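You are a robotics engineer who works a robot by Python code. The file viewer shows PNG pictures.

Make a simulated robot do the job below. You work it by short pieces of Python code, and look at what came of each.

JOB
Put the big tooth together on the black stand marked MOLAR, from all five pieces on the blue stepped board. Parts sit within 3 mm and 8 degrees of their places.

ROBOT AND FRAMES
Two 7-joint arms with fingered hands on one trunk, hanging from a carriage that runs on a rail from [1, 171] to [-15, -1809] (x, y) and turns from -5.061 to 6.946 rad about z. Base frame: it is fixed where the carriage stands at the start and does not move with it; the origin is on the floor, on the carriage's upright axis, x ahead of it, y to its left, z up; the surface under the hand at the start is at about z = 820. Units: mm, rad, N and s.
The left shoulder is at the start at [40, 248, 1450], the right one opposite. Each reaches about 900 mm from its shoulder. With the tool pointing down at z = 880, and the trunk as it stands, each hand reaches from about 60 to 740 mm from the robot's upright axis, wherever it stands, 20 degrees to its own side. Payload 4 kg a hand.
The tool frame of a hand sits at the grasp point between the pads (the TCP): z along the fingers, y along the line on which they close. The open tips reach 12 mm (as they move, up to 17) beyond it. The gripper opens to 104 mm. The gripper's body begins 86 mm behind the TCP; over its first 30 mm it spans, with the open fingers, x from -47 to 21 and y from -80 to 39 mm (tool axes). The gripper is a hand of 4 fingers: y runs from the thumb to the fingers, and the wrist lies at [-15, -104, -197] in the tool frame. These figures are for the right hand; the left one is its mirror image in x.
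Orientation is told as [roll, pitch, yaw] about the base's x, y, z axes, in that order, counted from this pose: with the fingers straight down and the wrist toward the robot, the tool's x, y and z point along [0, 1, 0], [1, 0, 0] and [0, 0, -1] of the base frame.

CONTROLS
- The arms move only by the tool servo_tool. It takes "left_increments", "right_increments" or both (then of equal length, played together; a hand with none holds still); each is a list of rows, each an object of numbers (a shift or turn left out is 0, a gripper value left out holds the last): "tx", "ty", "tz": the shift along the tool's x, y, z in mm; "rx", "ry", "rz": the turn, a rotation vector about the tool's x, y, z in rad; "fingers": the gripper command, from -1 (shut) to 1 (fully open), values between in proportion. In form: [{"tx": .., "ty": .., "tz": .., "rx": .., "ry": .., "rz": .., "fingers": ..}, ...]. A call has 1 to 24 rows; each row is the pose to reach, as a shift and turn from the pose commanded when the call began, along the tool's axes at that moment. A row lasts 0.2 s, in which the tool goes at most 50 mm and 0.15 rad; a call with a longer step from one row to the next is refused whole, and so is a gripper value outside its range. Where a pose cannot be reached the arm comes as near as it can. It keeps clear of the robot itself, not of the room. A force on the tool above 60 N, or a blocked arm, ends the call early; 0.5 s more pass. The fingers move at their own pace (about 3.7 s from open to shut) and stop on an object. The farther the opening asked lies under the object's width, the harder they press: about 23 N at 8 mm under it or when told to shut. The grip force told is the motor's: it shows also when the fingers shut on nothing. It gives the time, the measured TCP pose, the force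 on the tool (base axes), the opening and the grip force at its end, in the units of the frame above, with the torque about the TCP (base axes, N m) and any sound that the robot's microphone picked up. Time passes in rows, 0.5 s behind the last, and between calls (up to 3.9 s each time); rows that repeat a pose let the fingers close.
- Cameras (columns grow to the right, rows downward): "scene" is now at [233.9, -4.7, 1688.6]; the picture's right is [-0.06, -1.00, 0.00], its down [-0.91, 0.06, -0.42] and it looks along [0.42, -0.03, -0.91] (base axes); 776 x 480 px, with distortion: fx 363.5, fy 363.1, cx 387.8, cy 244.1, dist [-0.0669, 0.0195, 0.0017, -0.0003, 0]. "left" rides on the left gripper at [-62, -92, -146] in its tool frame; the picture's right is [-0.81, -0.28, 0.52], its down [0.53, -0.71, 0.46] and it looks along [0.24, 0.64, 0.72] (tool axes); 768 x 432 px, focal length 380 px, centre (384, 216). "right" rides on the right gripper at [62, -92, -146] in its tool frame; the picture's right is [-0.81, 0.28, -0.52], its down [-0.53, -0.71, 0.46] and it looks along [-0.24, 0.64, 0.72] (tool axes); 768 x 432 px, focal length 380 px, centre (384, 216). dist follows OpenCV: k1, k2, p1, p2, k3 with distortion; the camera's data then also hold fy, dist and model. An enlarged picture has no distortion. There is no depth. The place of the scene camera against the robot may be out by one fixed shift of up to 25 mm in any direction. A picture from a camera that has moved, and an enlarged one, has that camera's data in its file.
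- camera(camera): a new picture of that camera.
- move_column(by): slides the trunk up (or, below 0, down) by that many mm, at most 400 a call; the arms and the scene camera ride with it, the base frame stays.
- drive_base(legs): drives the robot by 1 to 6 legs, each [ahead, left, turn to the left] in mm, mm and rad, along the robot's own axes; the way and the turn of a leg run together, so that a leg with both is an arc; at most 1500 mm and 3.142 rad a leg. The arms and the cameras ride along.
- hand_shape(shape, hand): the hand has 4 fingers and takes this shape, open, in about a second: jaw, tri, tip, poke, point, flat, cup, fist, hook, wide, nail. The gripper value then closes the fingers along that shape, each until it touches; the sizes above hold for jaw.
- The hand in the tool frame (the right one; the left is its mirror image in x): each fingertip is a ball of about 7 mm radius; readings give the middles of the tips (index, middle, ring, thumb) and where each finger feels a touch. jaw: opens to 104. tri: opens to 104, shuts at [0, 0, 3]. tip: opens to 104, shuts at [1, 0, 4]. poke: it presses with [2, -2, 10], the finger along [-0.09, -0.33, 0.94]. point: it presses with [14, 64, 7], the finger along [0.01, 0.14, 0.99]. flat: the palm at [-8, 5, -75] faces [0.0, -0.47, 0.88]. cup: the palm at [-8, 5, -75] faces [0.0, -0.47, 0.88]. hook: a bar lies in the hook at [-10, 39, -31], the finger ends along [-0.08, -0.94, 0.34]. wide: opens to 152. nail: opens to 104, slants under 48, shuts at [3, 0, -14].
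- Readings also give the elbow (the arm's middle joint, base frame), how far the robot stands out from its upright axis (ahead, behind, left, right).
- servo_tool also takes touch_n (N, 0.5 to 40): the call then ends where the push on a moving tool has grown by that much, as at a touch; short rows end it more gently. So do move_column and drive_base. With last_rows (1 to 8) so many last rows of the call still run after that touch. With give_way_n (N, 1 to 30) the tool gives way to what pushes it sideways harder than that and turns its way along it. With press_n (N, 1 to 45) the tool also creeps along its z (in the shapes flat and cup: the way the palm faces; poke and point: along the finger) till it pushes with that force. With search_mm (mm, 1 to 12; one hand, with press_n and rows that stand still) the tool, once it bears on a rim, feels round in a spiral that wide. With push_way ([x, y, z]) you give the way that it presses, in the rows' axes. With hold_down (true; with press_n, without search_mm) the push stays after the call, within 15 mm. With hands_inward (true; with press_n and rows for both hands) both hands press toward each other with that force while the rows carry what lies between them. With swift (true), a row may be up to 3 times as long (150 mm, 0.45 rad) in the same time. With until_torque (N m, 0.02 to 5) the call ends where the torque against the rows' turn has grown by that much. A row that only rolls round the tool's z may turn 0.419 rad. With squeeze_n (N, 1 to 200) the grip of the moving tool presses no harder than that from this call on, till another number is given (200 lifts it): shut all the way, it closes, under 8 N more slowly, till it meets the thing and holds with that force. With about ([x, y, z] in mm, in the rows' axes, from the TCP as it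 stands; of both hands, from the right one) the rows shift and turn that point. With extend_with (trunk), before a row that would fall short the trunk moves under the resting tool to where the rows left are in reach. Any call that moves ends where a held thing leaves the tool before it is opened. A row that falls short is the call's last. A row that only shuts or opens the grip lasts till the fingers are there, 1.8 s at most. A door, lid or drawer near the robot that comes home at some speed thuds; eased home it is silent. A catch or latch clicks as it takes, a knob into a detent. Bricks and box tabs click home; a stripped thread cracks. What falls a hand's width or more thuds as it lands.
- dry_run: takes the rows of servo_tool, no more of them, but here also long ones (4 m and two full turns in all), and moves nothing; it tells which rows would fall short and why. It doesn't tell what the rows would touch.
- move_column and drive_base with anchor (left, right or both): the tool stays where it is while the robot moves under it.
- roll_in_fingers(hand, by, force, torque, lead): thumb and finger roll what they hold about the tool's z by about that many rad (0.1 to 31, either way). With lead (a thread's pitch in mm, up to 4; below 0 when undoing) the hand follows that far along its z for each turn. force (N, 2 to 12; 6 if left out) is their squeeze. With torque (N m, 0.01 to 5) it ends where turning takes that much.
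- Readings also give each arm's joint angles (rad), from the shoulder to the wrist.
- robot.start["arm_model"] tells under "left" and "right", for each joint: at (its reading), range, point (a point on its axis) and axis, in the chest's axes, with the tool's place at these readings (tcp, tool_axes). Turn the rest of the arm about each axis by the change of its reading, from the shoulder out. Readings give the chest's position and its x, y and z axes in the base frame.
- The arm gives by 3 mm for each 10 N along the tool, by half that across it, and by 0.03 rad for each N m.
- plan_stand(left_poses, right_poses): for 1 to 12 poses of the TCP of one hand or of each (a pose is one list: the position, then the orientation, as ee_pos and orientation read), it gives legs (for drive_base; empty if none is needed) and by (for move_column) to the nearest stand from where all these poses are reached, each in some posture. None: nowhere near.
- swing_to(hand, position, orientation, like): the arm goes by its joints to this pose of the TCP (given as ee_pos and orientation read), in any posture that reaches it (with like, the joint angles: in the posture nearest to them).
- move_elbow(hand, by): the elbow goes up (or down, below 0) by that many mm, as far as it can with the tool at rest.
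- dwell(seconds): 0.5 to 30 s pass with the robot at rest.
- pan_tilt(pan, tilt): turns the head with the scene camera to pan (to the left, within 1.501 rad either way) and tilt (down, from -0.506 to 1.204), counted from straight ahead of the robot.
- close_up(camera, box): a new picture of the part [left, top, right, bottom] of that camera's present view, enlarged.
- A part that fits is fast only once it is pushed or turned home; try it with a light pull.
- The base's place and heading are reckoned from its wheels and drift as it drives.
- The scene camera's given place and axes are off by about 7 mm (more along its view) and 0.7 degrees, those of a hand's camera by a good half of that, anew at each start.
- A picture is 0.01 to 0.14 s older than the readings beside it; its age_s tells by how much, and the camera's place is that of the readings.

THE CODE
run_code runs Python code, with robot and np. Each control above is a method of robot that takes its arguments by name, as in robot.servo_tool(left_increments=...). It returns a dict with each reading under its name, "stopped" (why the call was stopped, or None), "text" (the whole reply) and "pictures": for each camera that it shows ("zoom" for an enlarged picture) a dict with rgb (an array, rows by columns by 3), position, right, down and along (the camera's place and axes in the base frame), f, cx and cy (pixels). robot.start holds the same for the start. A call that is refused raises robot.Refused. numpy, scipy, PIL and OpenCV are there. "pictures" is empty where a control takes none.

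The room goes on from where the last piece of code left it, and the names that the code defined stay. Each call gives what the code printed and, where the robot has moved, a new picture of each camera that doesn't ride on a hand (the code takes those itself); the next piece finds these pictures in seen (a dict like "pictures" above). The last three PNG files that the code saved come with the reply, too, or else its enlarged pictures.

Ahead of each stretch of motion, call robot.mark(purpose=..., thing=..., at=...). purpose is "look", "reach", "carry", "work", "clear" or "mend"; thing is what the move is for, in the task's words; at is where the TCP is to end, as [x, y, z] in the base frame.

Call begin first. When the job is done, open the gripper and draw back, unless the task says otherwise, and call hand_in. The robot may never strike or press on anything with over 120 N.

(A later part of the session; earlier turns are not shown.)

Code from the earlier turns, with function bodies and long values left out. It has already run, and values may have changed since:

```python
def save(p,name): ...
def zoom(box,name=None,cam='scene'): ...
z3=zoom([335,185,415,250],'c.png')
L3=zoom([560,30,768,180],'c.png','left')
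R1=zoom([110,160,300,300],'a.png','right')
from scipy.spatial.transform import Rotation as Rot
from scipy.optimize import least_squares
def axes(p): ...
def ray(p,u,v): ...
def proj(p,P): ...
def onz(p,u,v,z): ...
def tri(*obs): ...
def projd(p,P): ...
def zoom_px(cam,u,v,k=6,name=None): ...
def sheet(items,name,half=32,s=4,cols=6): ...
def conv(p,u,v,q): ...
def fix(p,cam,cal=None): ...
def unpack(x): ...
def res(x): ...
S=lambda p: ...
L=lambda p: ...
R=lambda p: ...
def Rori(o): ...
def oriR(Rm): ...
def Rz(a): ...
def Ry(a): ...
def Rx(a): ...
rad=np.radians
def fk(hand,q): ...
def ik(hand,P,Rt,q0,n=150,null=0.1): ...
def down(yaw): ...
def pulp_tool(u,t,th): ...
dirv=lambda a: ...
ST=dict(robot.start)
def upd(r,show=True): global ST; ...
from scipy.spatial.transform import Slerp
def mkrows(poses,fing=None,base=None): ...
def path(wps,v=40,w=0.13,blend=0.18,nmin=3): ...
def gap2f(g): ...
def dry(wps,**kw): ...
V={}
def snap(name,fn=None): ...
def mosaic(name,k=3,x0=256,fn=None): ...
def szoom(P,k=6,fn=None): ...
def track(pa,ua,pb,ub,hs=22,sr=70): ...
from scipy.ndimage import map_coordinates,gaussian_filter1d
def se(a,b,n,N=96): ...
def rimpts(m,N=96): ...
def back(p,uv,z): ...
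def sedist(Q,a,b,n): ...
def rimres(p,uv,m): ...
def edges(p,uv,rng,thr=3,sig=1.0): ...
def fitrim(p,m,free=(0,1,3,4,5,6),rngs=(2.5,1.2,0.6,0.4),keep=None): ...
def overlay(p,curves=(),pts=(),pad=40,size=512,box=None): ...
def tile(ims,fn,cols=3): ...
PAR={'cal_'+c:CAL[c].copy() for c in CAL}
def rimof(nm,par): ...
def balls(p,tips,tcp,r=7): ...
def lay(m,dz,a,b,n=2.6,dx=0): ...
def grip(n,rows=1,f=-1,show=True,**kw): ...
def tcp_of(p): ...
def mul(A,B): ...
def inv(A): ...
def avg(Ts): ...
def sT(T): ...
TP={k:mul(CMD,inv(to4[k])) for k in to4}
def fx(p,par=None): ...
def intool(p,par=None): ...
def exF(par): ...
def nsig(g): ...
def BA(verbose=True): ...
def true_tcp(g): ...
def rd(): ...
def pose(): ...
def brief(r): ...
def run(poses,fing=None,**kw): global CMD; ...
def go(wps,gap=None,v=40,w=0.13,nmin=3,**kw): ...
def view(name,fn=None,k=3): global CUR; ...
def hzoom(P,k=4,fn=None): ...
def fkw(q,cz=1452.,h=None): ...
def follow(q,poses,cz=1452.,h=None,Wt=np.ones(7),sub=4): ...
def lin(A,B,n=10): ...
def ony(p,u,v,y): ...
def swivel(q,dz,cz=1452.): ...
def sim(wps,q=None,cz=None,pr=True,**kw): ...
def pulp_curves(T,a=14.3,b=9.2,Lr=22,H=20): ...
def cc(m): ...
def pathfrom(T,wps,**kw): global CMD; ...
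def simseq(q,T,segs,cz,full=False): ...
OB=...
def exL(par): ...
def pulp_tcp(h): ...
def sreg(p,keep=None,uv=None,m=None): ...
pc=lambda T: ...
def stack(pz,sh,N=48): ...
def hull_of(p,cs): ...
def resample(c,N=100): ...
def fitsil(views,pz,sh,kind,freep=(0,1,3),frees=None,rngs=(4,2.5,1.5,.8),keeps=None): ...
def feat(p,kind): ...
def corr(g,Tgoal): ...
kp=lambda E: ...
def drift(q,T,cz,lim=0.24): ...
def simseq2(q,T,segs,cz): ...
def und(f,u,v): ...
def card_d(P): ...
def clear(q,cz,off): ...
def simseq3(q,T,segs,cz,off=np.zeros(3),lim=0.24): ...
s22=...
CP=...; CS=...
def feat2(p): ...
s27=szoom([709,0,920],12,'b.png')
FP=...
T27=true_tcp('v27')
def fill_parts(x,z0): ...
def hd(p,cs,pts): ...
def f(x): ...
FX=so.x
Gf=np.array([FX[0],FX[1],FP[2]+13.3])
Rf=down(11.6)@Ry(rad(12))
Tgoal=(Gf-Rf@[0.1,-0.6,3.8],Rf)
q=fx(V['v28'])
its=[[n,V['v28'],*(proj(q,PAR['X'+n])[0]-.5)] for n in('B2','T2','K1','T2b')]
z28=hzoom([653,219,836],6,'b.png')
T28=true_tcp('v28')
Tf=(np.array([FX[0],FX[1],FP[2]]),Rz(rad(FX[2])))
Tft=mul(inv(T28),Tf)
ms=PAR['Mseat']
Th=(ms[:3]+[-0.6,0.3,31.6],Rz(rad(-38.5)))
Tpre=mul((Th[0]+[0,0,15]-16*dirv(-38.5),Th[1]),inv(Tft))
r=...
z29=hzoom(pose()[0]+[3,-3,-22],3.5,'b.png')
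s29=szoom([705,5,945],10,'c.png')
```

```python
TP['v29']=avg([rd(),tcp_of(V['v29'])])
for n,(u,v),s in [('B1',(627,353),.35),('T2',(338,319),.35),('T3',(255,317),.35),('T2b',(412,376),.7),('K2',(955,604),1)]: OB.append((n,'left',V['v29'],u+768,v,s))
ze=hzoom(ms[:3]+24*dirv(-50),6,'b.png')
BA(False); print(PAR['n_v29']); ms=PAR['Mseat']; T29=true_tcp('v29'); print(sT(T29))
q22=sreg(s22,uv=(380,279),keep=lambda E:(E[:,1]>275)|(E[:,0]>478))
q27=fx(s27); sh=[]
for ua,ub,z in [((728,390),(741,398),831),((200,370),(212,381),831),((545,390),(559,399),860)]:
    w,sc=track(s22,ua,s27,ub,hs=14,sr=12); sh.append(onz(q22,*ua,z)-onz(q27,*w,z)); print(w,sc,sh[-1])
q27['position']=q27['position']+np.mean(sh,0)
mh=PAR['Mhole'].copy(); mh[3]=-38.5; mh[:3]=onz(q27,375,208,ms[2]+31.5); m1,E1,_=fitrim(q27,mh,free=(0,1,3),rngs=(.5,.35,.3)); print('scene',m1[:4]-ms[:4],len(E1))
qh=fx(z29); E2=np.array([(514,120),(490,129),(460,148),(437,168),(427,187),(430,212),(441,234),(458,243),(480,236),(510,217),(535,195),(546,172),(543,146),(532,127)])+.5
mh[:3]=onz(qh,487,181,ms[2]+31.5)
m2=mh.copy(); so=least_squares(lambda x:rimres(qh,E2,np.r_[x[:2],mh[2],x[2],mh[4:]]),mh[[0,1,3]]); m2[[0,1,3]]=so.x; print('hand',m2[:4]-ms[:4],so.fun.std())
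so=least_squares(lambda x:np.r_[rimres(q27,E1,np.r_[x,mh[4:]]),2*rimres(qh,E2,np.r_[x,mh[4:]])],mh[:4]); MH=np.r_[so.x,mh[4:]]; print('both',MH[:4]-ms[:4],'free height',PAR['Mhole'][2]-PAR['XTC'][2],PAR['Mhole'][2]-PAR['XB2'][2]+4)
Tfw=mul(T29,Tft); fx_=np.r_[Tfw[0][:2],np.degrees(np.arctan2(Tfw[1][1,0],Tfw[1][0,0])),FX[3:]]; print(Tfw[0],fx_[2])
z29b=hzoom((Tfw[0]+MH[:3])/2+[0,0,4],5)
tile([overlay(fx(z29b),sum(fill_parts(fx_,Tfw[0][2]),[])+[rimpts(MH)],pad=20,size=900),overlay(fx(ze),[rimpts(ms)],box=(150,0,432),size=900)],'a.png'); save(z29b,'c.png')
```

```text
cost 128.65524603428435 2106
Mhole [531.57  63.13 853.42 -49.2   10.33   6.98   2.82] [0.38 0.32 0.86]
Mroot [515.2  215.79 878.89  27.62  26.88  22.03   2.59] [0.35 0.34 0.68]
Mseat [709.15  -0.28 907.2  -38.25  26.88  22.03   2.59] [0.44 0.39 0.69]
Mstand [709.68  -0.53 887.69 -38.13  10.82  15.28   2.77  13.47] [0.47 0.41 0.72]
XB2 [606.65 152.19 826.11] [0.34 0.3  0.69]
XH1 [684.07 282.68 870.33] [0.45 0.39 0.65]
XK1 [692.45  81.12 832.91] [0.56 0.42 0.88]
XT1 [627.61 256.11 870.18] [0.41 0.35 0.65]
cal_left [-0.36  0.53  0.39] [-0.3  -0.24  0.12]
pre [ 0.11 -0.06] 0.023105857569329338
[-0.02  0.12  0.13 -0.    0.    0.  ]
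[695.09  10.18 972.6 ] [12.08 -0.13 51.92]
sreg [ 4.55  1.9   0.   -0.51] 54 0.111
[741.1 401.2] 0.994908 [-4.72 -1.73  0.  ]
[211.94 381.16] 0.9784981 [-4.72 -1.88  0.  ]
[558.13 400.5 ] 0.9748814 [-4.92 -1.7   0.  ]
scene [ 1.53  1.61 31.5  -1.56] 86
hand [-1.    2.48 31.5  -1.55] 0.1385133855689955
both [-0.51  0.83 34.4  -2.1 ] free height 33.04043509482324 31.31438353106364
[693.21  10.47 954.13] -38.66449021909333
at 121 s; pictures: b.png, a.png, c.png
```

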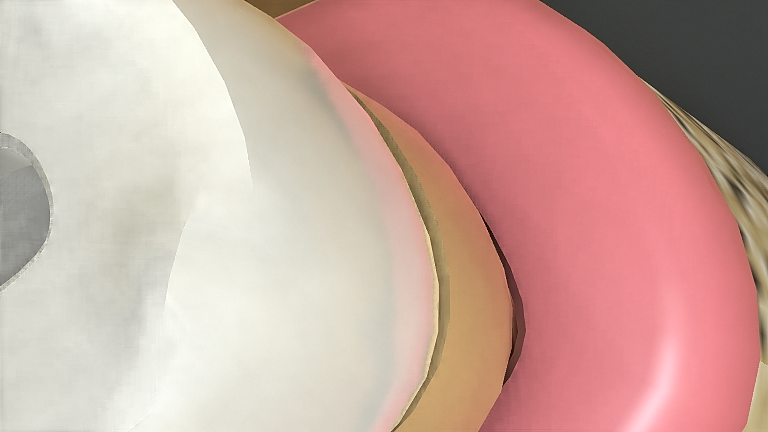

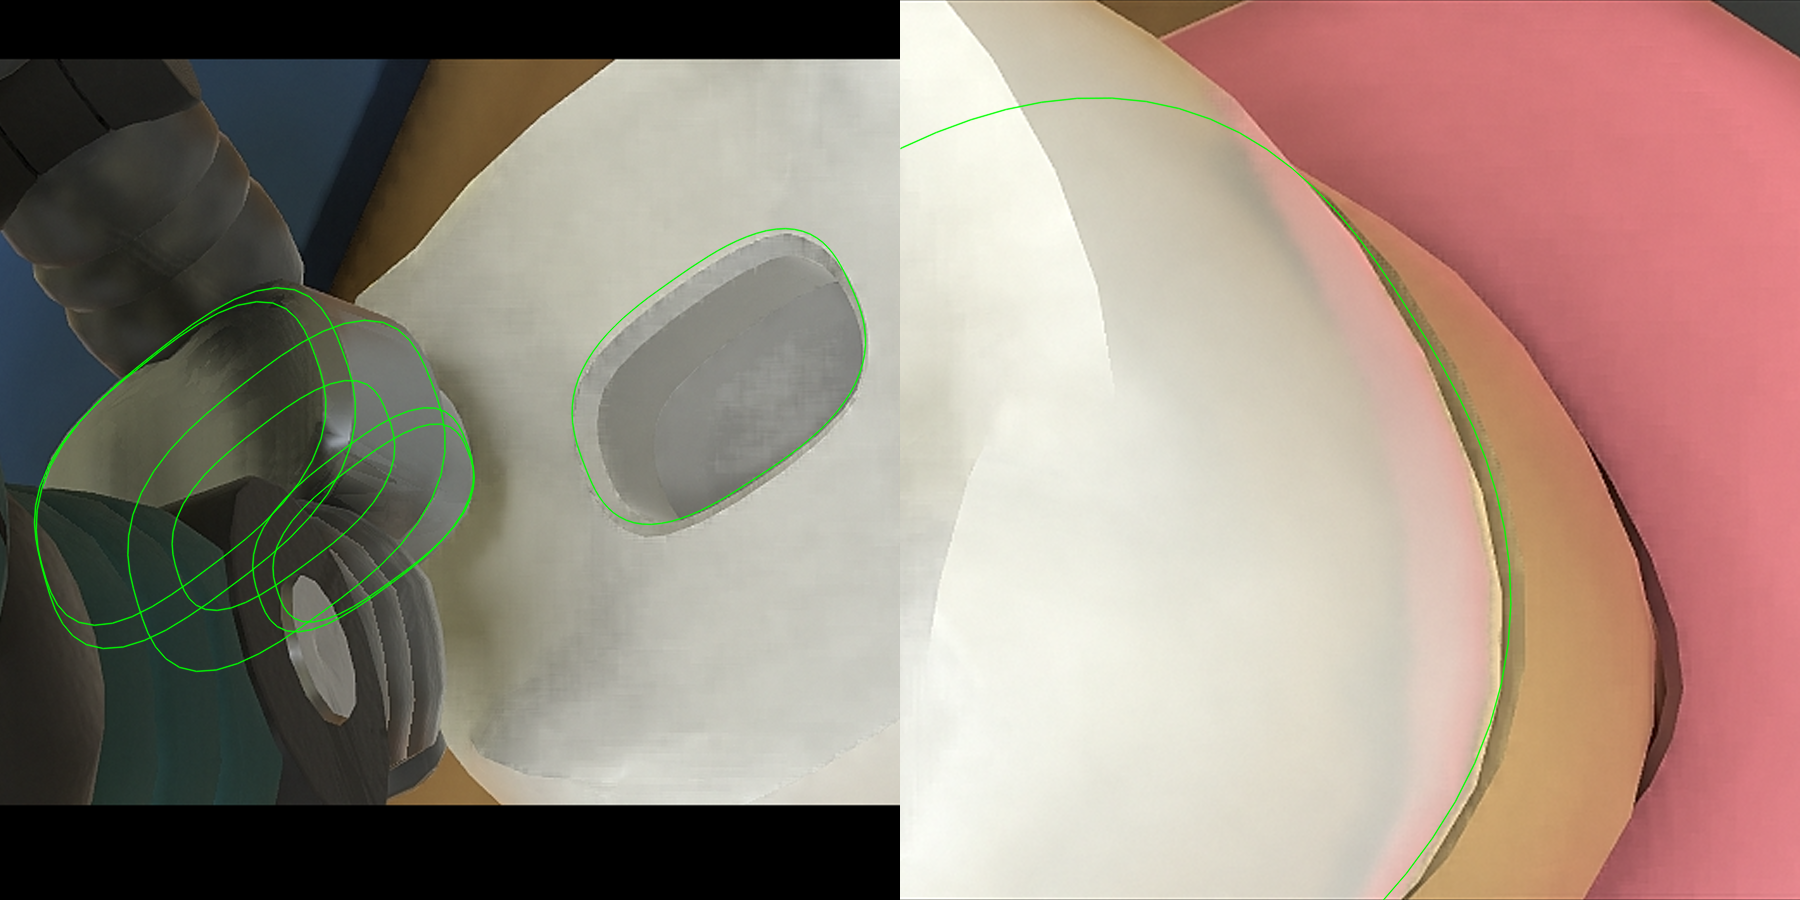

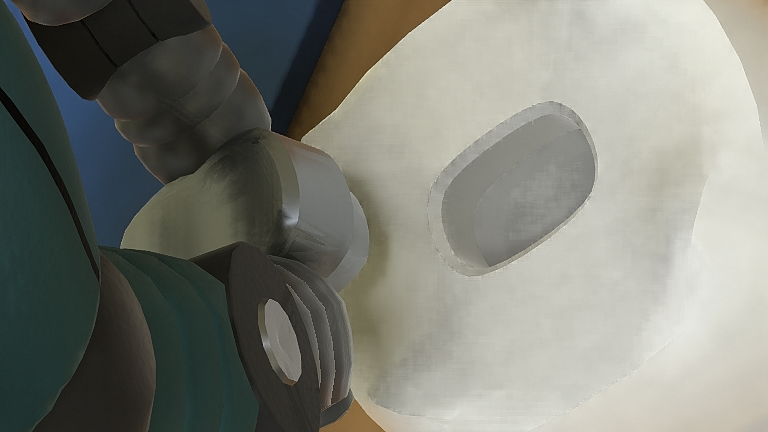

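```python
q=fx(V['v4']); B2,B3=PAR['XB2'],PAR['XB3']
for s in (0.1,0.25,0.4):
    zs=np.arange(2,-9,-0.5); uv=proj(q,B2+(B3-B2)*s+np.outer(zs,[0,0,1]))-.5
    I=np.stack([map_coordinates(q['rgb'][...,c].astype(float),[uv[:,1],uv[:,0]],order=1) for c in range(3)],-1)
    print([f'{z}:{int(i[0])}/{int(i[2])}' for z,i in zip(zs,I)])
qe=fx(ze); Er=np.array([(372,115),(395,147),(420,190),(440,235),(450,280),(449,325),(441,365),(425,398)])+.5
so=least_squares(lambda x:np.r_[rimres(qe,Er,ms+np.r_[x,np.zeros(5)]),0.3*x],[0,0]); dr=so.x; print('root rim appears shifted',dr)
qh=fx(z29); qh['position']=qh['position']-[*dr,0]
so=least_squares(lambda x:np.r_[rimres(q27,E1,np.r_[x,mh[4:]]),4*rimres(qh,E2,np.r_[x,mh[4:]])],mh[:4]); MH=np.r_[so.x,mh[4:]]; print('pocket vs root',MH[:4]-ms[:4])
tile([overlay(q,[np.array([B2,B2+(B3-B2)*.2,B2+(B3-B2)*.2-[0,0,5.5],B2-[0,0,5.5]])],pad=10,size=700)],'a.png')
```

```text
['2.0:80/161', '1.5:78/150', '1.0:65/126', '0.5:53/98', '0.0:40/67', '-0.5:40/57', '-1.0:41/55', '-1.5:40/53', '-2.0:38/52', '-2.5:39/52', '-3.0:39/53', '-3.5:39/53', '-4.0:38/52', '-4.5:38/51', '-5.0:38/50', '-5.5:40/49', '-6.0:38/39', '-6.5:70/46', '-7.0:93/50', '-7.5:100/49', '-8.0:112/54', '-8.5:125/60']
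['2.0:76/160', '1.5:76/153', '1.0:65/130', '0.5:54/101', '0.0:40/65', '-0.5:40/53', '-1.0:39/52', '-1.5:40/51', '-2.0:40/50', '-2.5:39/50', '-3.0:37/49', '-3.5:39/51', '-4.0:39/50', '-4.5:42/51', '-5.0:40/50', '-5.5:41/51', '-6.0:40/40', '-6.5:74/50', '-7.0:100/55', '-7.5:102/52', '-8.0:110/55', '-8.5:126/65']
['2.0:80/159', '1.5:74/149', '1.0:61/127', '0.5:52/100', '0.0:35/62', '-0.5:33/48', '-1.0:37/49', '-1.5:34/45', '-2.0:34/44', '-2.5:34/43', '-3.0:35/45', '-3.5:35/45', '-4.0:35/46', '-4.5:35/46', '-5.0:35/45', '-5.5:35/43', '-6.0:36/34', '-6.5:60/38', '-7.0:82/44', '-7.5:86/42', '-8.0:83/35', '-8.5:104/50']
root rim appears shifted [-0.64 -1.06]
pocket vs root [-0.35  1.17 34.71 -1.55]
at 121 s; pictures: a.png
```

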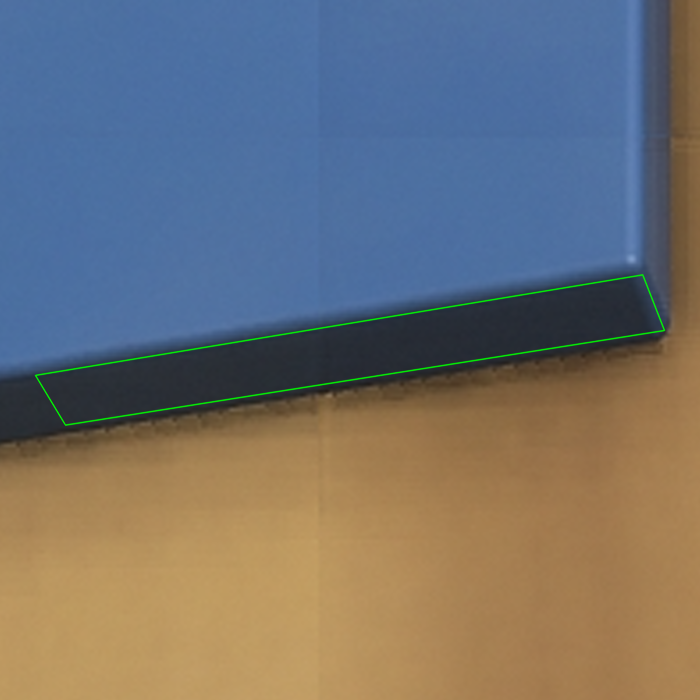

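```python
CMD=T29; Rn=Rz(rad(-1.1))@T29[1]; P=T29[0]+[14.95,-10.1,0]
r=go([(P-[0,0,5],Rn),(P-[0,0,9.5],None)],v=8)
view('v30'); TP['v30']=avg([pose(),rd(),tcp_of(V['v30'])]); T30=true_tcp('v30')
def fill_now(T):
    Tfw=mul(T,Tft); x=np.r_[Tfw[0][:2],np.degrees(np.arctan2(Tfw[1][1,0],Tfw[1][0,0])),FX[3:]]; return Tfw,sum(fill_parts(x,Tfw[0][2]),[])
Tfw,cs=fill_now(T30); print(Tfw[0]); z30=hzoom(Tfw[0]+[0,0,2],6,'b.png'); MH2=np.r_[708.15,0.44,941.2,-39.8,mh[4:]]
tile([overlay(fx(z30),cs+[rimpts(MH2)],pad=20,size=900)],'a.png')
```

```text
t 122.9 rd [710.8  -0.  962.6] [12.03 -0.06 50.88] | cmd [710.04   0.08 963.1 ] [12.08 -0.13 50.82] 
 F [-0.3, 0.3, -0.7] M [0.0, -0.02, -0.02] gap 11.1 grip 8.5 q [0.339, 0.244, 0.255, 1.075, -0.531, -1.574, 1.4] elb [368.2, 78.1, 1225.2] chest 1510.0
   left_fingertips: [[-0.3, 11.7, 4.5], [8.2, -1.6, -57.9], [25.1, -4.5, -64.9], [-1.1, -13.5, 2.7]]
   left_touch: [[-1.2, 6.9, 4.2], -, -, [-1.2, -8.5, 3.1]]
   stops so far: 1
 cam-tcp [711.84  -1.77 963.83] [12.1  -0.12 50.92]
[709.02  -0.24 944.71]
at 123 s; pictures: scene, b.png, a.png
```

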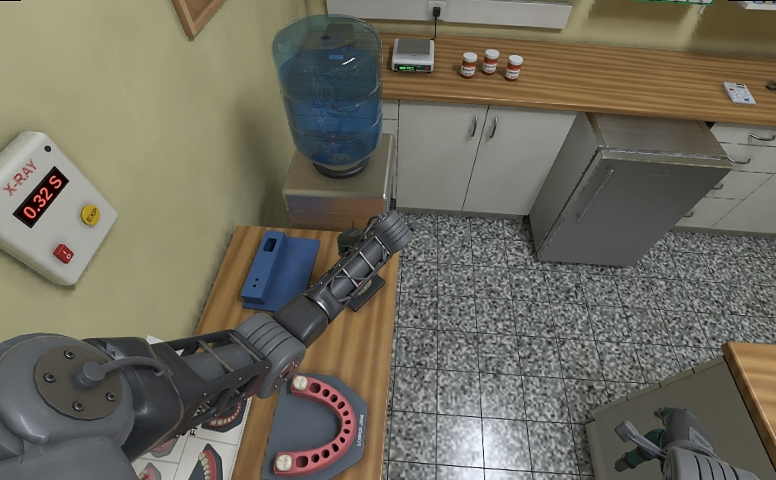

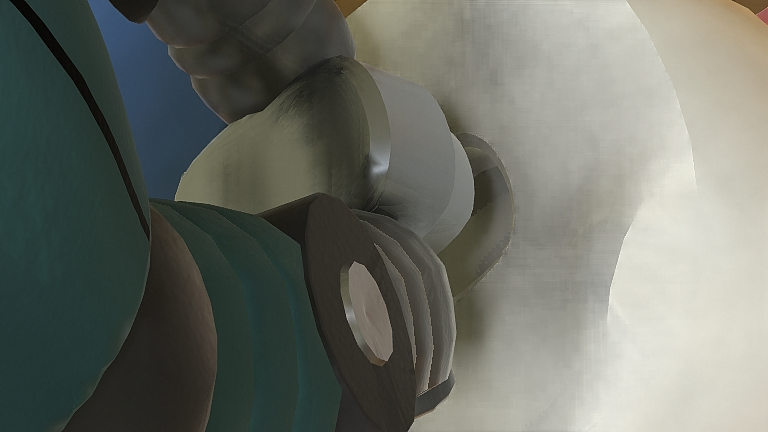

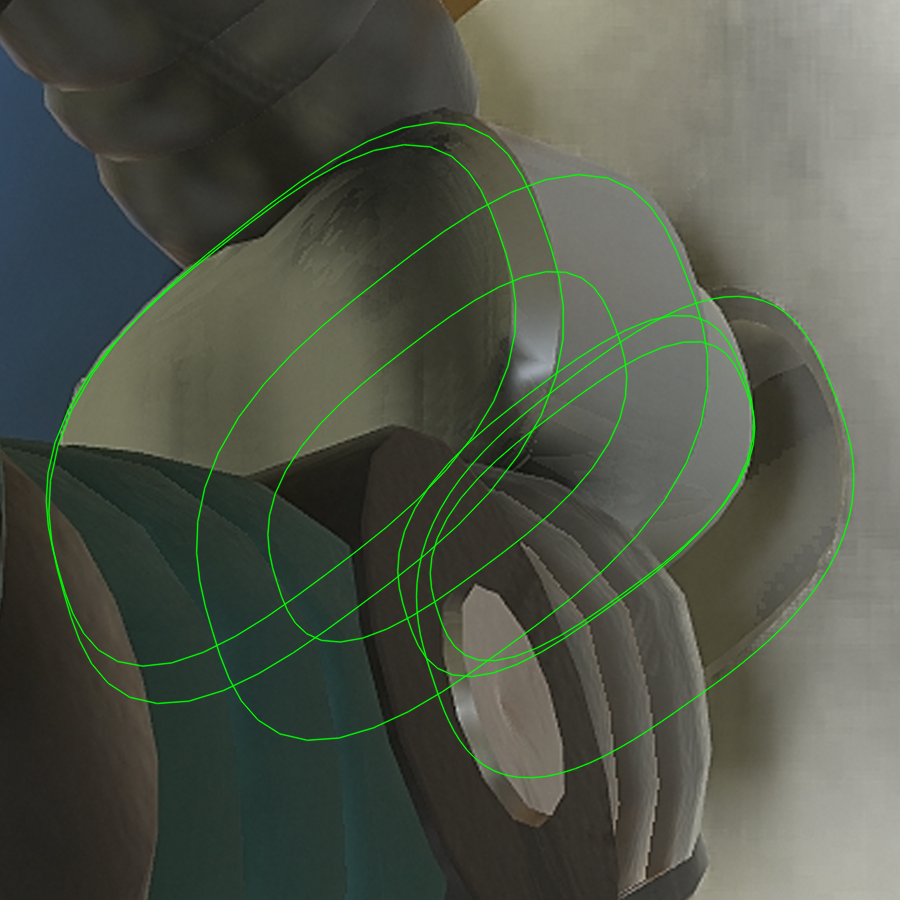

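```python
P=pose()[0]+[-0.8,0.6,0]
r=go([(P-[0,0,1.5],None),(P-[0,0,12],None)],v=1.5,touch_n=3)
view('v31'); TP['v31']=avg([rd(),tcp_of(V['v31'])]); T31=true_tcp('v31')
Tfw,cs=fill_now(T31); print(Tfw[0]); z31=hzoom(Tfw[0]+[0,0,2],5,'b.png')
tile([overlay(fx(z31),cs+[rimpts(MH2)],pad=20,size=900)],'a.png')
```

```text
RESYNC stopped in row 9 (left hand): the force on the tool changed by as much as was asked; the commanded pose now lies on the row's line, as far along as the tool got
t 125.3 rd [711.1   0.5 956.3] [12.03 -0.06 50.88] | cmd [711.1   0.5 956.3] [12.03 -0.06 50.88] 
 F [0.3, -0.1, 0.3] M [0.0, 0.03, 0.0] gap 10.9 grip 8.2 q [0.342, 0.243, 0.255, 1.049, -0.532, -1.555, 1.412] elb [366.7, 76.7, 1225.4] chest 1509.9
   left_fingertips: [[-0.3, 11.7, 4.5], [7.4, -2.3, -59.3], [24.4, -4.2, -65.9], [-1.1, -13.5, 2.7]]
   left_touch: [[-1.1, 6.6, 3.6], -, -, [-2.4, -9.4, 4.4]]
   stops so far: 1
   stopped in row 9 (left hand): the force on the tool changed by as much as was asked; the commanded pose now lies on the row's line, as far along as the tool got
 cam-tcp [711.67  -0.92 954.86] [12.04 -0.08 50.89]
[709.52   0.09 937.11]
at 125 s; pictures: scene, b.png, a.png
```

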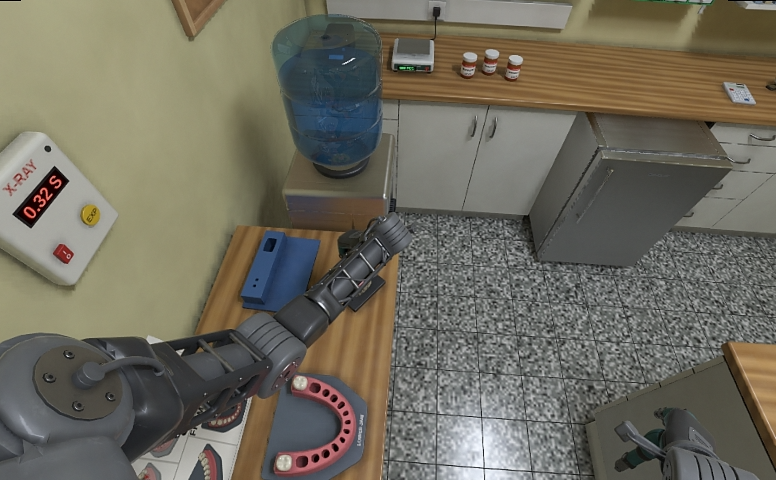

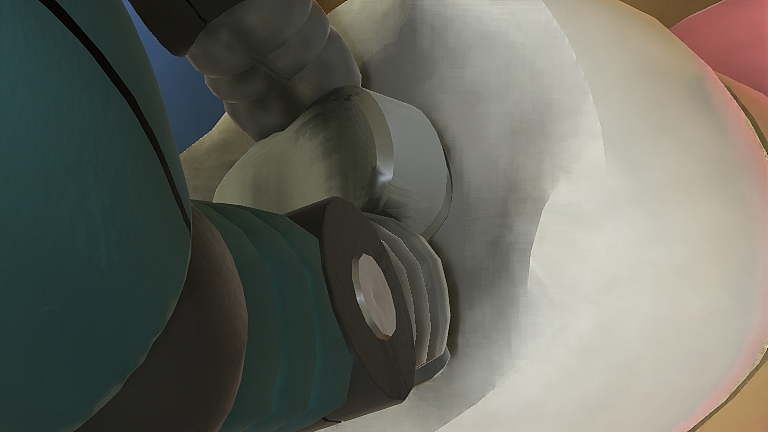

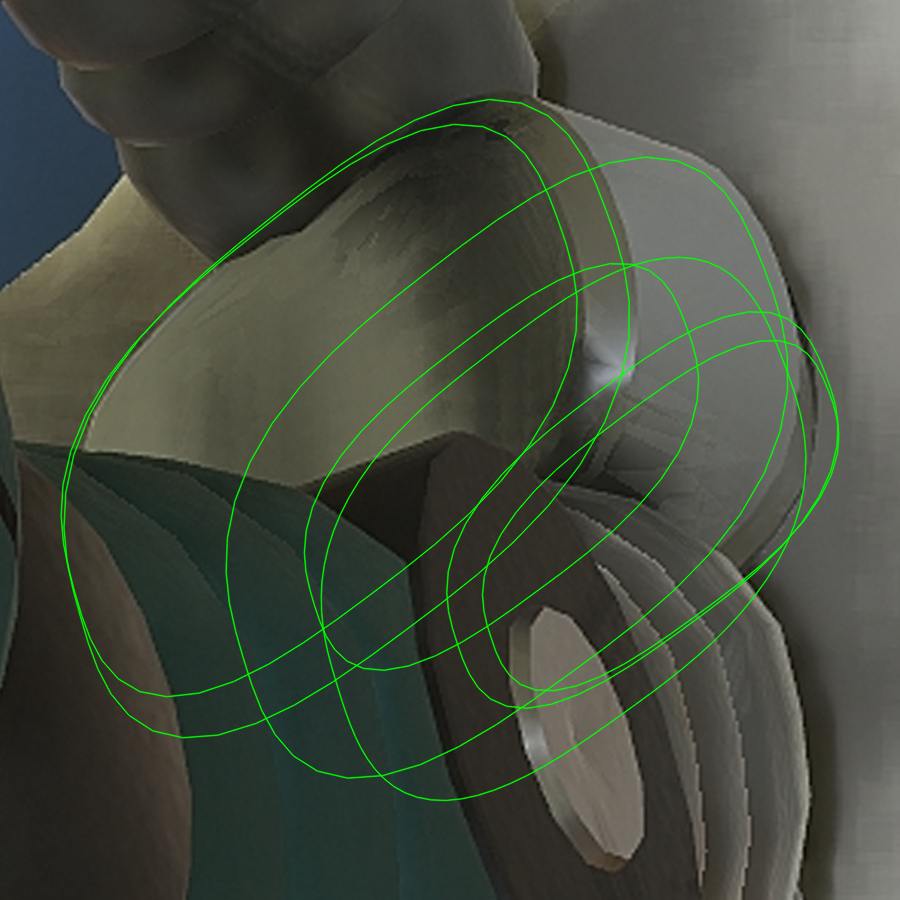

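```python
CMD=T31
robot.mark(purpose='clear',thing='metal filling',at=[711,0,990])
r=run([(T31[0]+[0,0,0.8],T31[1])]*2,gap2f(26))
view('v32'); TP['v32']=avg([rd(),tcp_of(V['v32'])]); z32=hzoom([708.5,0.5,943],4,'b.png')
x=np.r_[MH2[:2],MH2[3],FX[3:]]
tile([overlay(fx(z32),fill_parts(x,MH2[2]-FX[5])[0],pad=60,size=900)],'a.png')
```

```text
t 126.8 rd [710.1  -1.9 958.2] [12.03 -0.06 50.88] | cmd [711.39  -0.21 956.38] [12.03 -0.07 50.88] 
 F [0.0, -0.8, -1.1] M [-0.02, 0.02, -0.01] gap 25.7 grip 0.0 q [0.339, 0.243, 0.255, 1.058, -0.532, -1.559, 1.41] elb [367.2, 78.2, 1226.9] chest 1510.0
   left_fingertips: [[-0.2, 21.1, 4.1], [9.0, -4.2, -49.6], [24.4, -6.9, -54.6], [0.0, -20.7, 3.1]]
   stops so far: 1
 cam-tcp [709.62  -0.32 956.86] [12.03 -0.08 50.87]
at 127 s; pictures: scene, b.png, a.png
```

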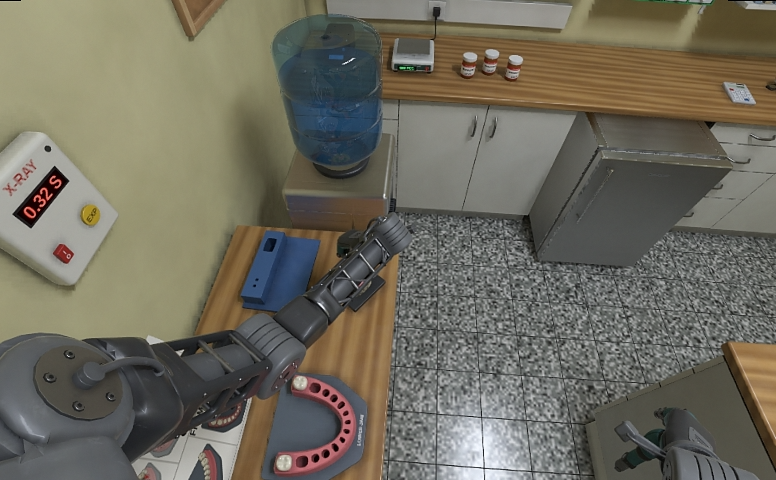

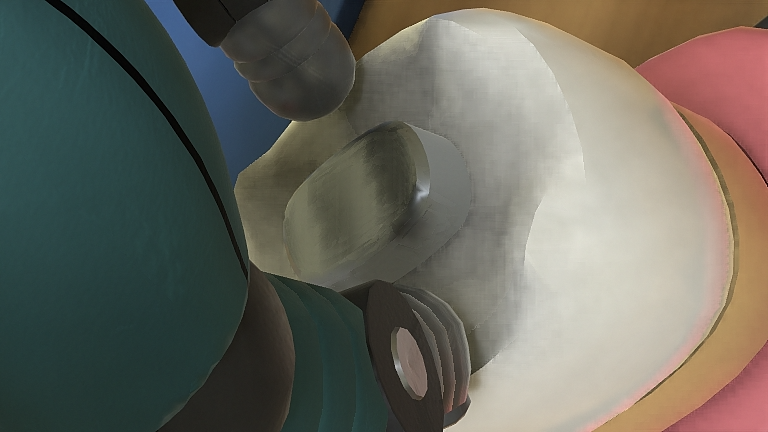

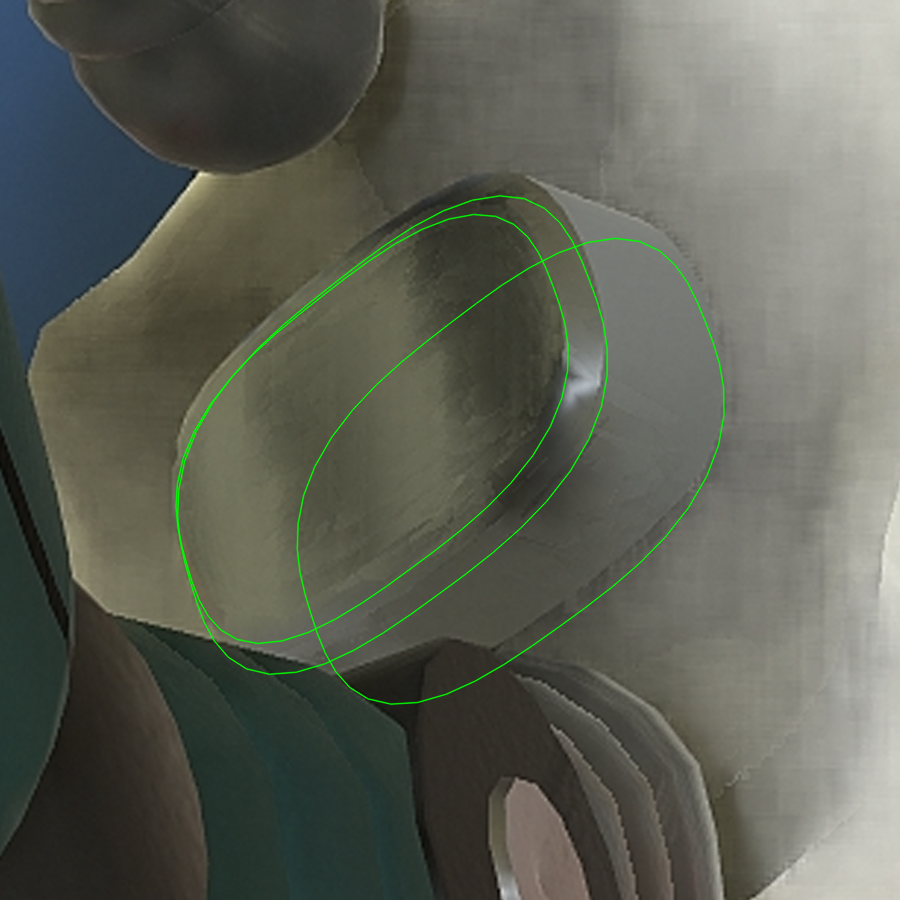

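```python
st=PAR['Mstand']
def pinkf(p):
    I=p['rgb'].astype(np.float32)+8; r,g,b=I[...,0],I[...,1],I[...,2]; q=dict(p); F=np.clip((r+b-2*g)/(r+b+2*g),0.03,0.2)*1000; q['rgb']=np.dstack([F,np.log(r)*30,0*F]); return q
vs=[fx(p) for p in (V['v7'],L3,R1,z3)]
GP,GS,Es=fitsil([pinkf(p) for p in vs],st[:4],[2.7,-7,42,33,-3,42,33,0,39.5,30.5],'rgb',frees=[0,1,2,3,5,6,8,9],rngs=(3,2,1,.6)); print('gum vs sockets',GP-st[:4])
ims=[overlay(vs[0],stack(GP,GS),[Es[0]],pad=10)]
def greg(p,keep=None,q=None):
    q=dict(fx(p) if q is None else q); a,_,E=fitsil([pinkf(q)],GP,GS,'rgb',freep=(0,1),rngs=(2,1,.5),keeps=[keep]); q['position']=q['position']-(a[:3]-GP[:3]); ims.append(overlay(q,stack(GP,GS),E,pad=10)); return q,a[:3]-GP[:3]
for nm in('v10','v20'):
    q,d=greg(V[nm],keep=lambda E:(E[:,0]>768+600)|(E[:,1]>990)); m,E,sd=fitrim(q,ms,free=(0,1,3),rngs=(1.5,.8,.4)); print(nm,'root vs stand',m[:4]-st[:4])
q,d29=greg(V['v29'],keep=lambda E:(E[:,0]>768+770)|(E[:,1]>1040))
qh=fx(z29); qh['position']=qh['position']-d29
qs,_=greg(s27,keep=lambda E:E[:,1]>310,q=q27)
so=least_squares(lambda x:np.r_[rimres(qs,E1,np.r_[x,mh[4:]]),4*rimres(qh,E2,np.r_[x,mh[4:]])],mh[:4]); print('pocket vs stand',so.x-st[:4])
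q32,d32=greg(V['v32'],keep=lambda E:(E[:,0]>768+660)|(E[:,1]>1080)); print(d29,d32)
tile(ims,'a.png'); z32=hzoom([708.5,0.5,945],6,'b.png')
```

```text
fit [709.64  -0.59 887.69 -37.92] [ 2.76 -8.1  43.45 32.5  -3.   42.85 32.12  0.   40.54 30.37] mad 0.137
gum vs sockets [-0.04 -0.06  0.    0.21]
fit [709.52  -0.54 887.69 -37.92] [ 2.76 -8.1  43.45 32.5  -3.   42.85 32.12  0.   40.54 30.37] mad 0.131
v10 root vs stand [-0.4   0.2  19.52 -0.31]
fit [709.54  -0.24 887.69 -37.92] [ 2.76 -8.1  43.45 32.5  -3.   42.85 32.12  0.   40.54 30.37] mad 0.163
v20 root vs stand [-0.42 -0.12 19.52 -0.04]
fit [709.24  -1.28 887.69 -37.92] [ 2.76 -8.1  43.45 32.5  -3.   42.85 32.12  0.   40.54 30.37] mad 0.108
fit [709.44  -0.1  887.69 -37.92] [ 2.76 -8.1  43.45 32.5  -3.   42.85 32.12  0.   40.54 30.37] mad 0.076
pocket vs stand [-1.08  0.74 54.69 -1.75]
fit [709.85  -1.32 887.69 -37.92] [ 2.76 -8.1  43.45 32.5  -3.   42.85 32.12  0.   40.54 30.37] mad 0.093
[-0.4  -0.69  0.  ] [ 0.21 -0.73  0.  ]
at 127 s; pictures: a.png, b.png
```

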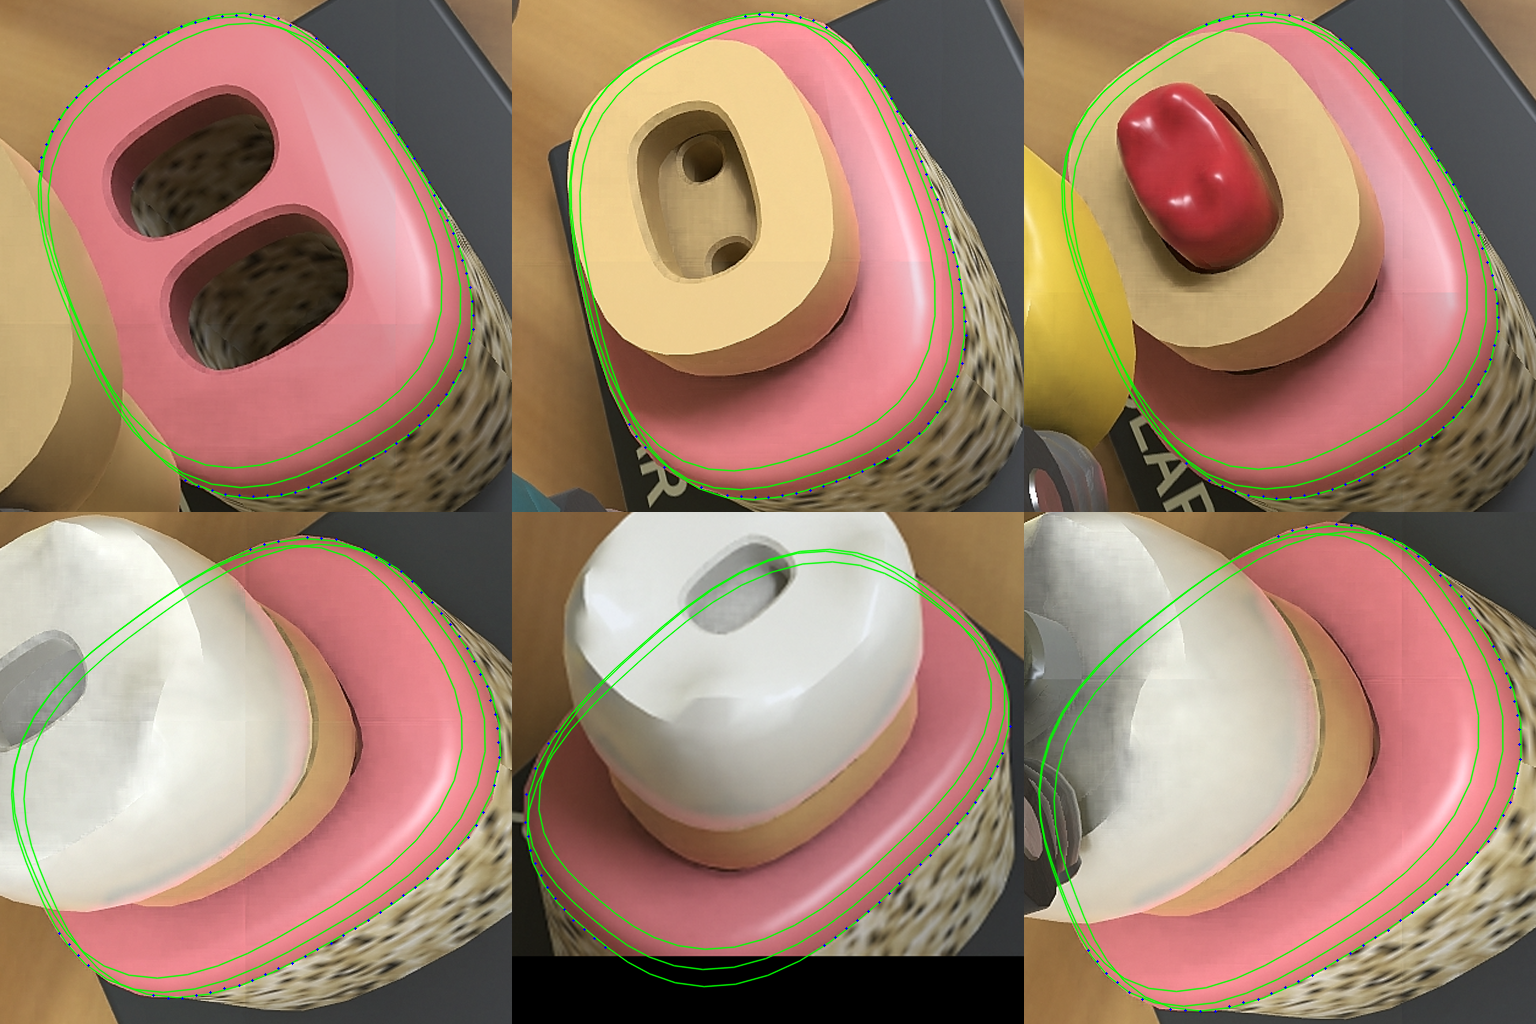

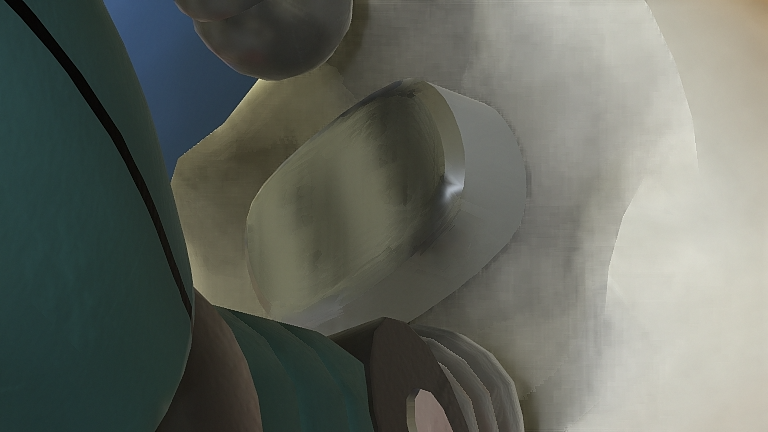

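```python
A=pose(); wps=[(A[0]+[0,0,35],None),([620,115,1050],down(15))]
simseq3(ST['left_joint angles'],pose(),[('back',wps)],1510)
d=robot.dry_run(left_increments=mkrows(path(wps,v=26))); print(d['text'][:40])
robot.mark(purpose='clear',thing='finished big tooth',at=[620,115,1050])
ps_=path(wps,v=26)
if 'every row' in d['text']: r=run(ps_,[None]*3+[1.0]*(len(ps_)-3))
view('v33','a.png'); s33=szoom([709,0,915],10,'b.png'); s33['g']='s33'; f33=zoom([0,100,420,480],'c.png')
```

```text
back   card=137 maxy=282 mg=0.37 [-0.49  0.25  0.52  2.07 -0.04 -1.28  0.87] [ 212.  282. 1223.] e=0.0
every row is in reach
left fingertips at
t 129.3 rd [ 619.   116.5 1050.2] [-0.06 -0.11 14.9 ] | cmd [ 620.  115. 1050.] [-0.  0. 15.] 
 F [-1.1, -0.3, -0.3] M [-0.01, -0.03, -0.04] gap 103.3 grip 0.1 q [-0.501, 0.241, 0.524, 2.077, -0.044, -1.276, 0.867] elb [211.4, 281.0, 1226.3] chest 1510.3
   left_fingertips: [[0.0, 58.3, 2.0], [8.9, -4.3, -47.4], [24.4, -6.9, -54.6], [0.5, -58.6, 1.9]]
   stops so far: 1
 cam-tcp [ 618.19  116.25 1049.42] [ 0.07 -0.09 14.87]
at 129 s; pictures: scene, a.png, b.png, c.png
```

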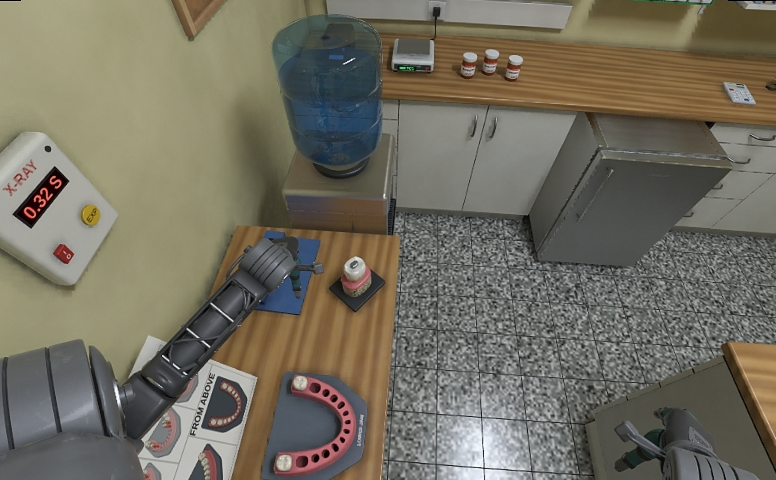

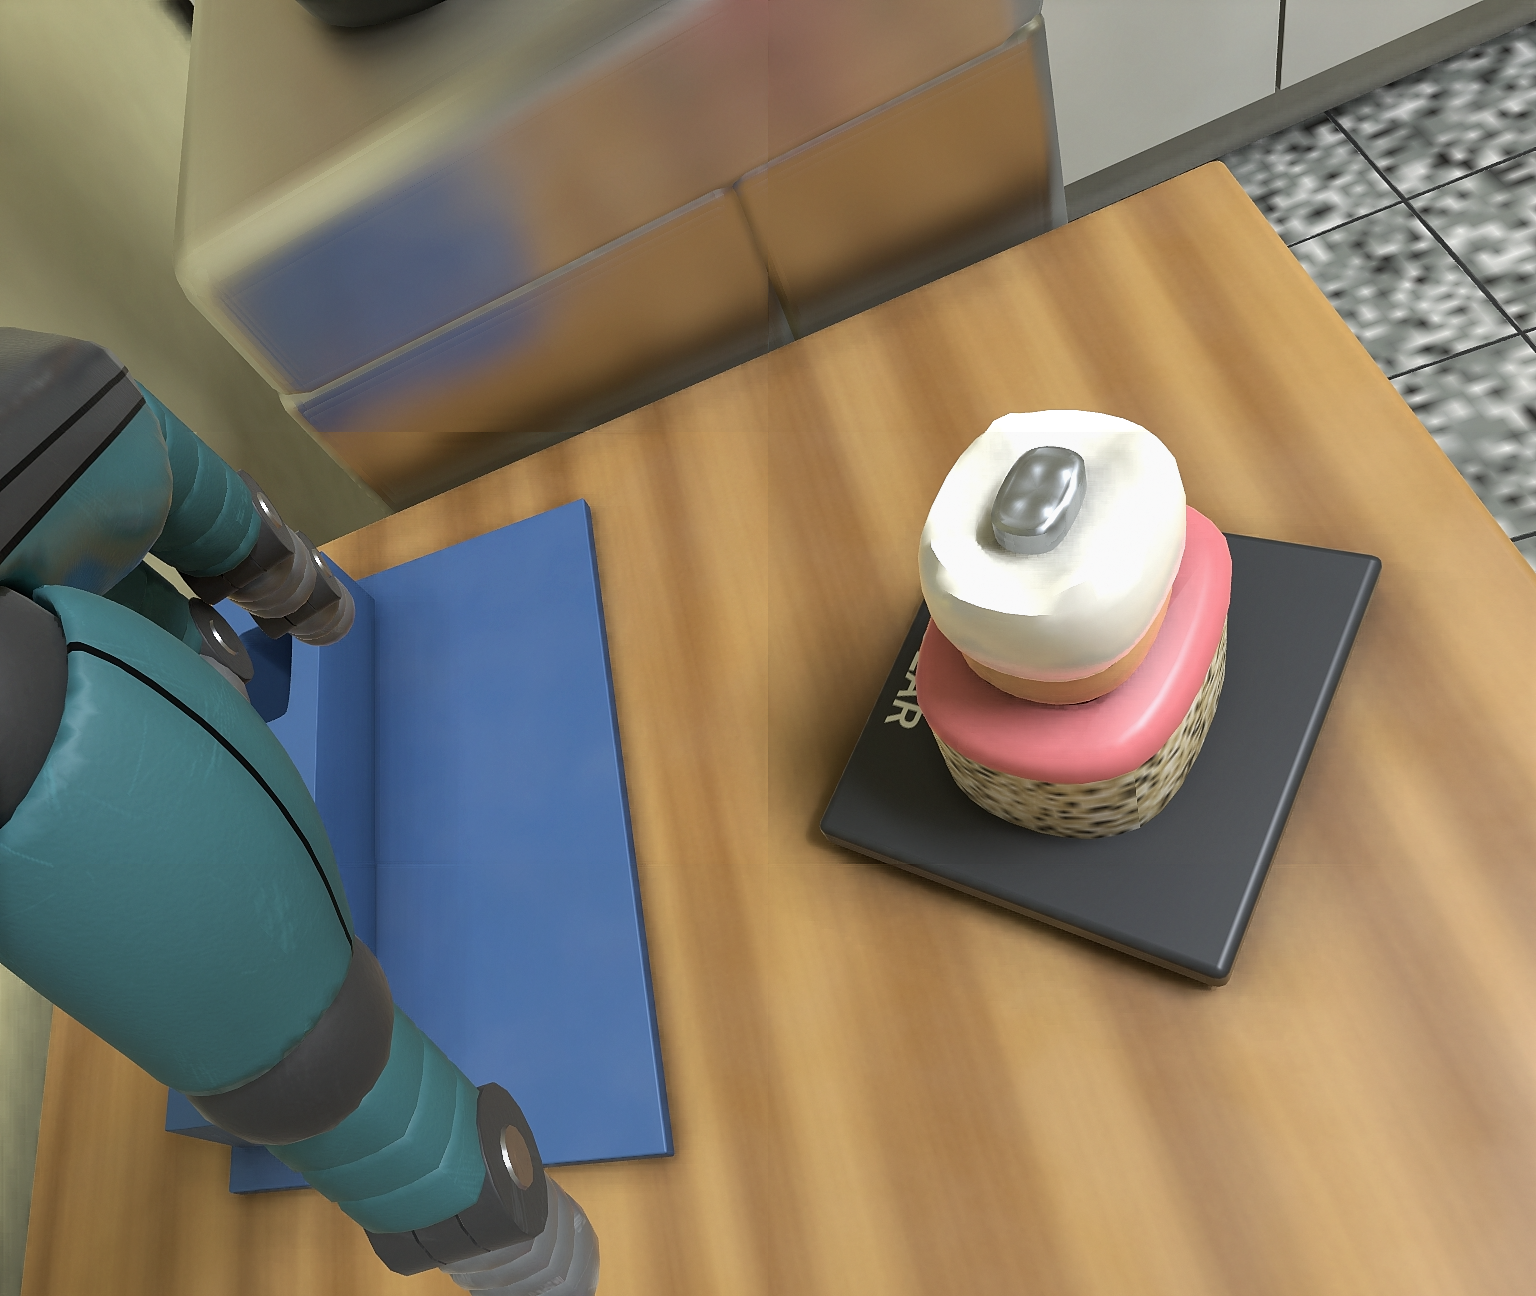

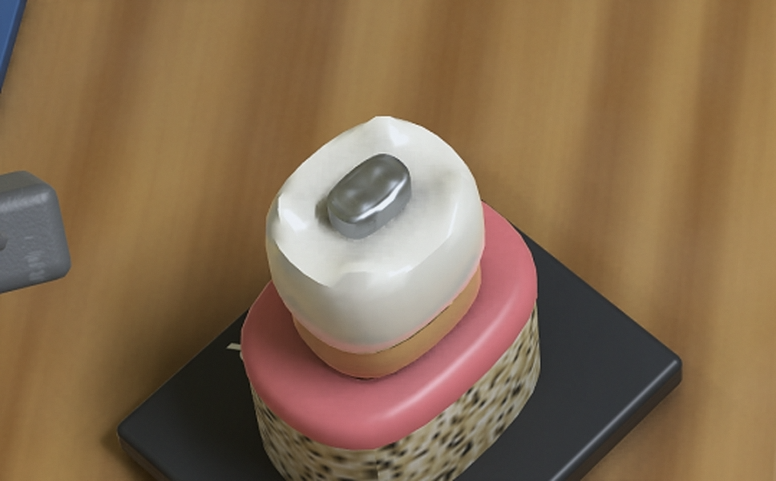

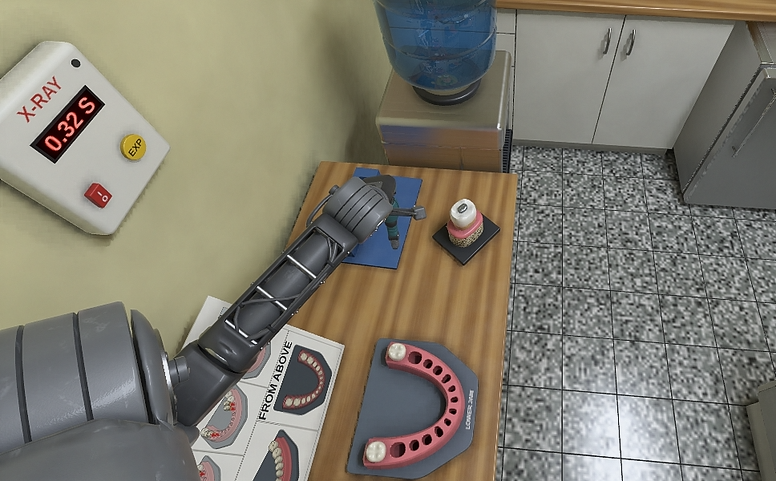

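```python
TP['v33']=avg([rd(),tcp_of(V['v33'])]); ims=[]
q33,d33=greg(V['v33'],keep=lambda E:(E[:,0]>768+1192)|(E[:,1]>640))
q=fx(s33); q['position']=q['position']+[-4.7,-1.8,0]; qs33,_=greg(s33,keep=lambda E:(E[:,1]>300)|(E[:,0]>490),q=q)
qa=fx(z32); qa['position']=qa['position']-d32
zq=hzoom([709,0,945],6); qb=fx(zq); qb['position']=qb['position']-d33
shp=[2.8,0,FX[3],FX[4]+.2,FX[6]-FX[5],FX[3],FX[4]+.2,FX[6]-FX[5]+1.2,FX[3]-1,FX[4]-.8]
a,_,Es=fitsil([feat2(qa),qb,qs33],[708.5,0.7,942,-39],shp,'rgb',freep=(0,1,2,3),rngs=(1.2,.7,.4)); print('filling vs stand',a-st[:4],'(pocket rim 54.7)')
b,_,E2s=fitsil([q32,q33,qs33],[708.5,0.5,909,-39],CS,'rgb',freep=(0,1,2,3),rngs=(1.5,.8,.5)); print('crown vs stand',b-st[:4],'expected z',ms[2]-st[2]+CP[2]-819.8)
tile([overlay(p,stack(a,shp),[E],pad=25) for p,E in zip((qa,qb,qs33),Es)],'a.png')
```

```text
fit [709.86  -0.31 887.69 -37.92] [ 2.76 -8.1  43.45 32.5  -3.   42.85 32.12  0.   40.54 30.37] mad 0.092
fit [709.58  -0.28 887.69 -37.92] [ 2.76 -8.1  43.45 32.5  -3.   42.85 32.12  0.   40.54 30.37] mad 0.101
fit [708.7    0.59 942.15 -40.1 ] [ 2.8   0.   11.98  7.88  7.72 11.98  7.88  8.92 10.98  6.88] mad 0.105
filling vs stand [-0.98  1.12 54.46 -1.97] (pocket rim 54.7)
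fit [709.01   0.33 909.74 -39.34] [ 2.56  0.   27.   22.3   6.   29.25 25.36 13.   29.37 25.6  24.   29.35 25.15 31.18 27.76 23.58] mad 0.145
crown vs stand [-0.67  0.86 22.06 -1.21] expected z 21.275948528020876
at 129 s; pictures: a.png
```

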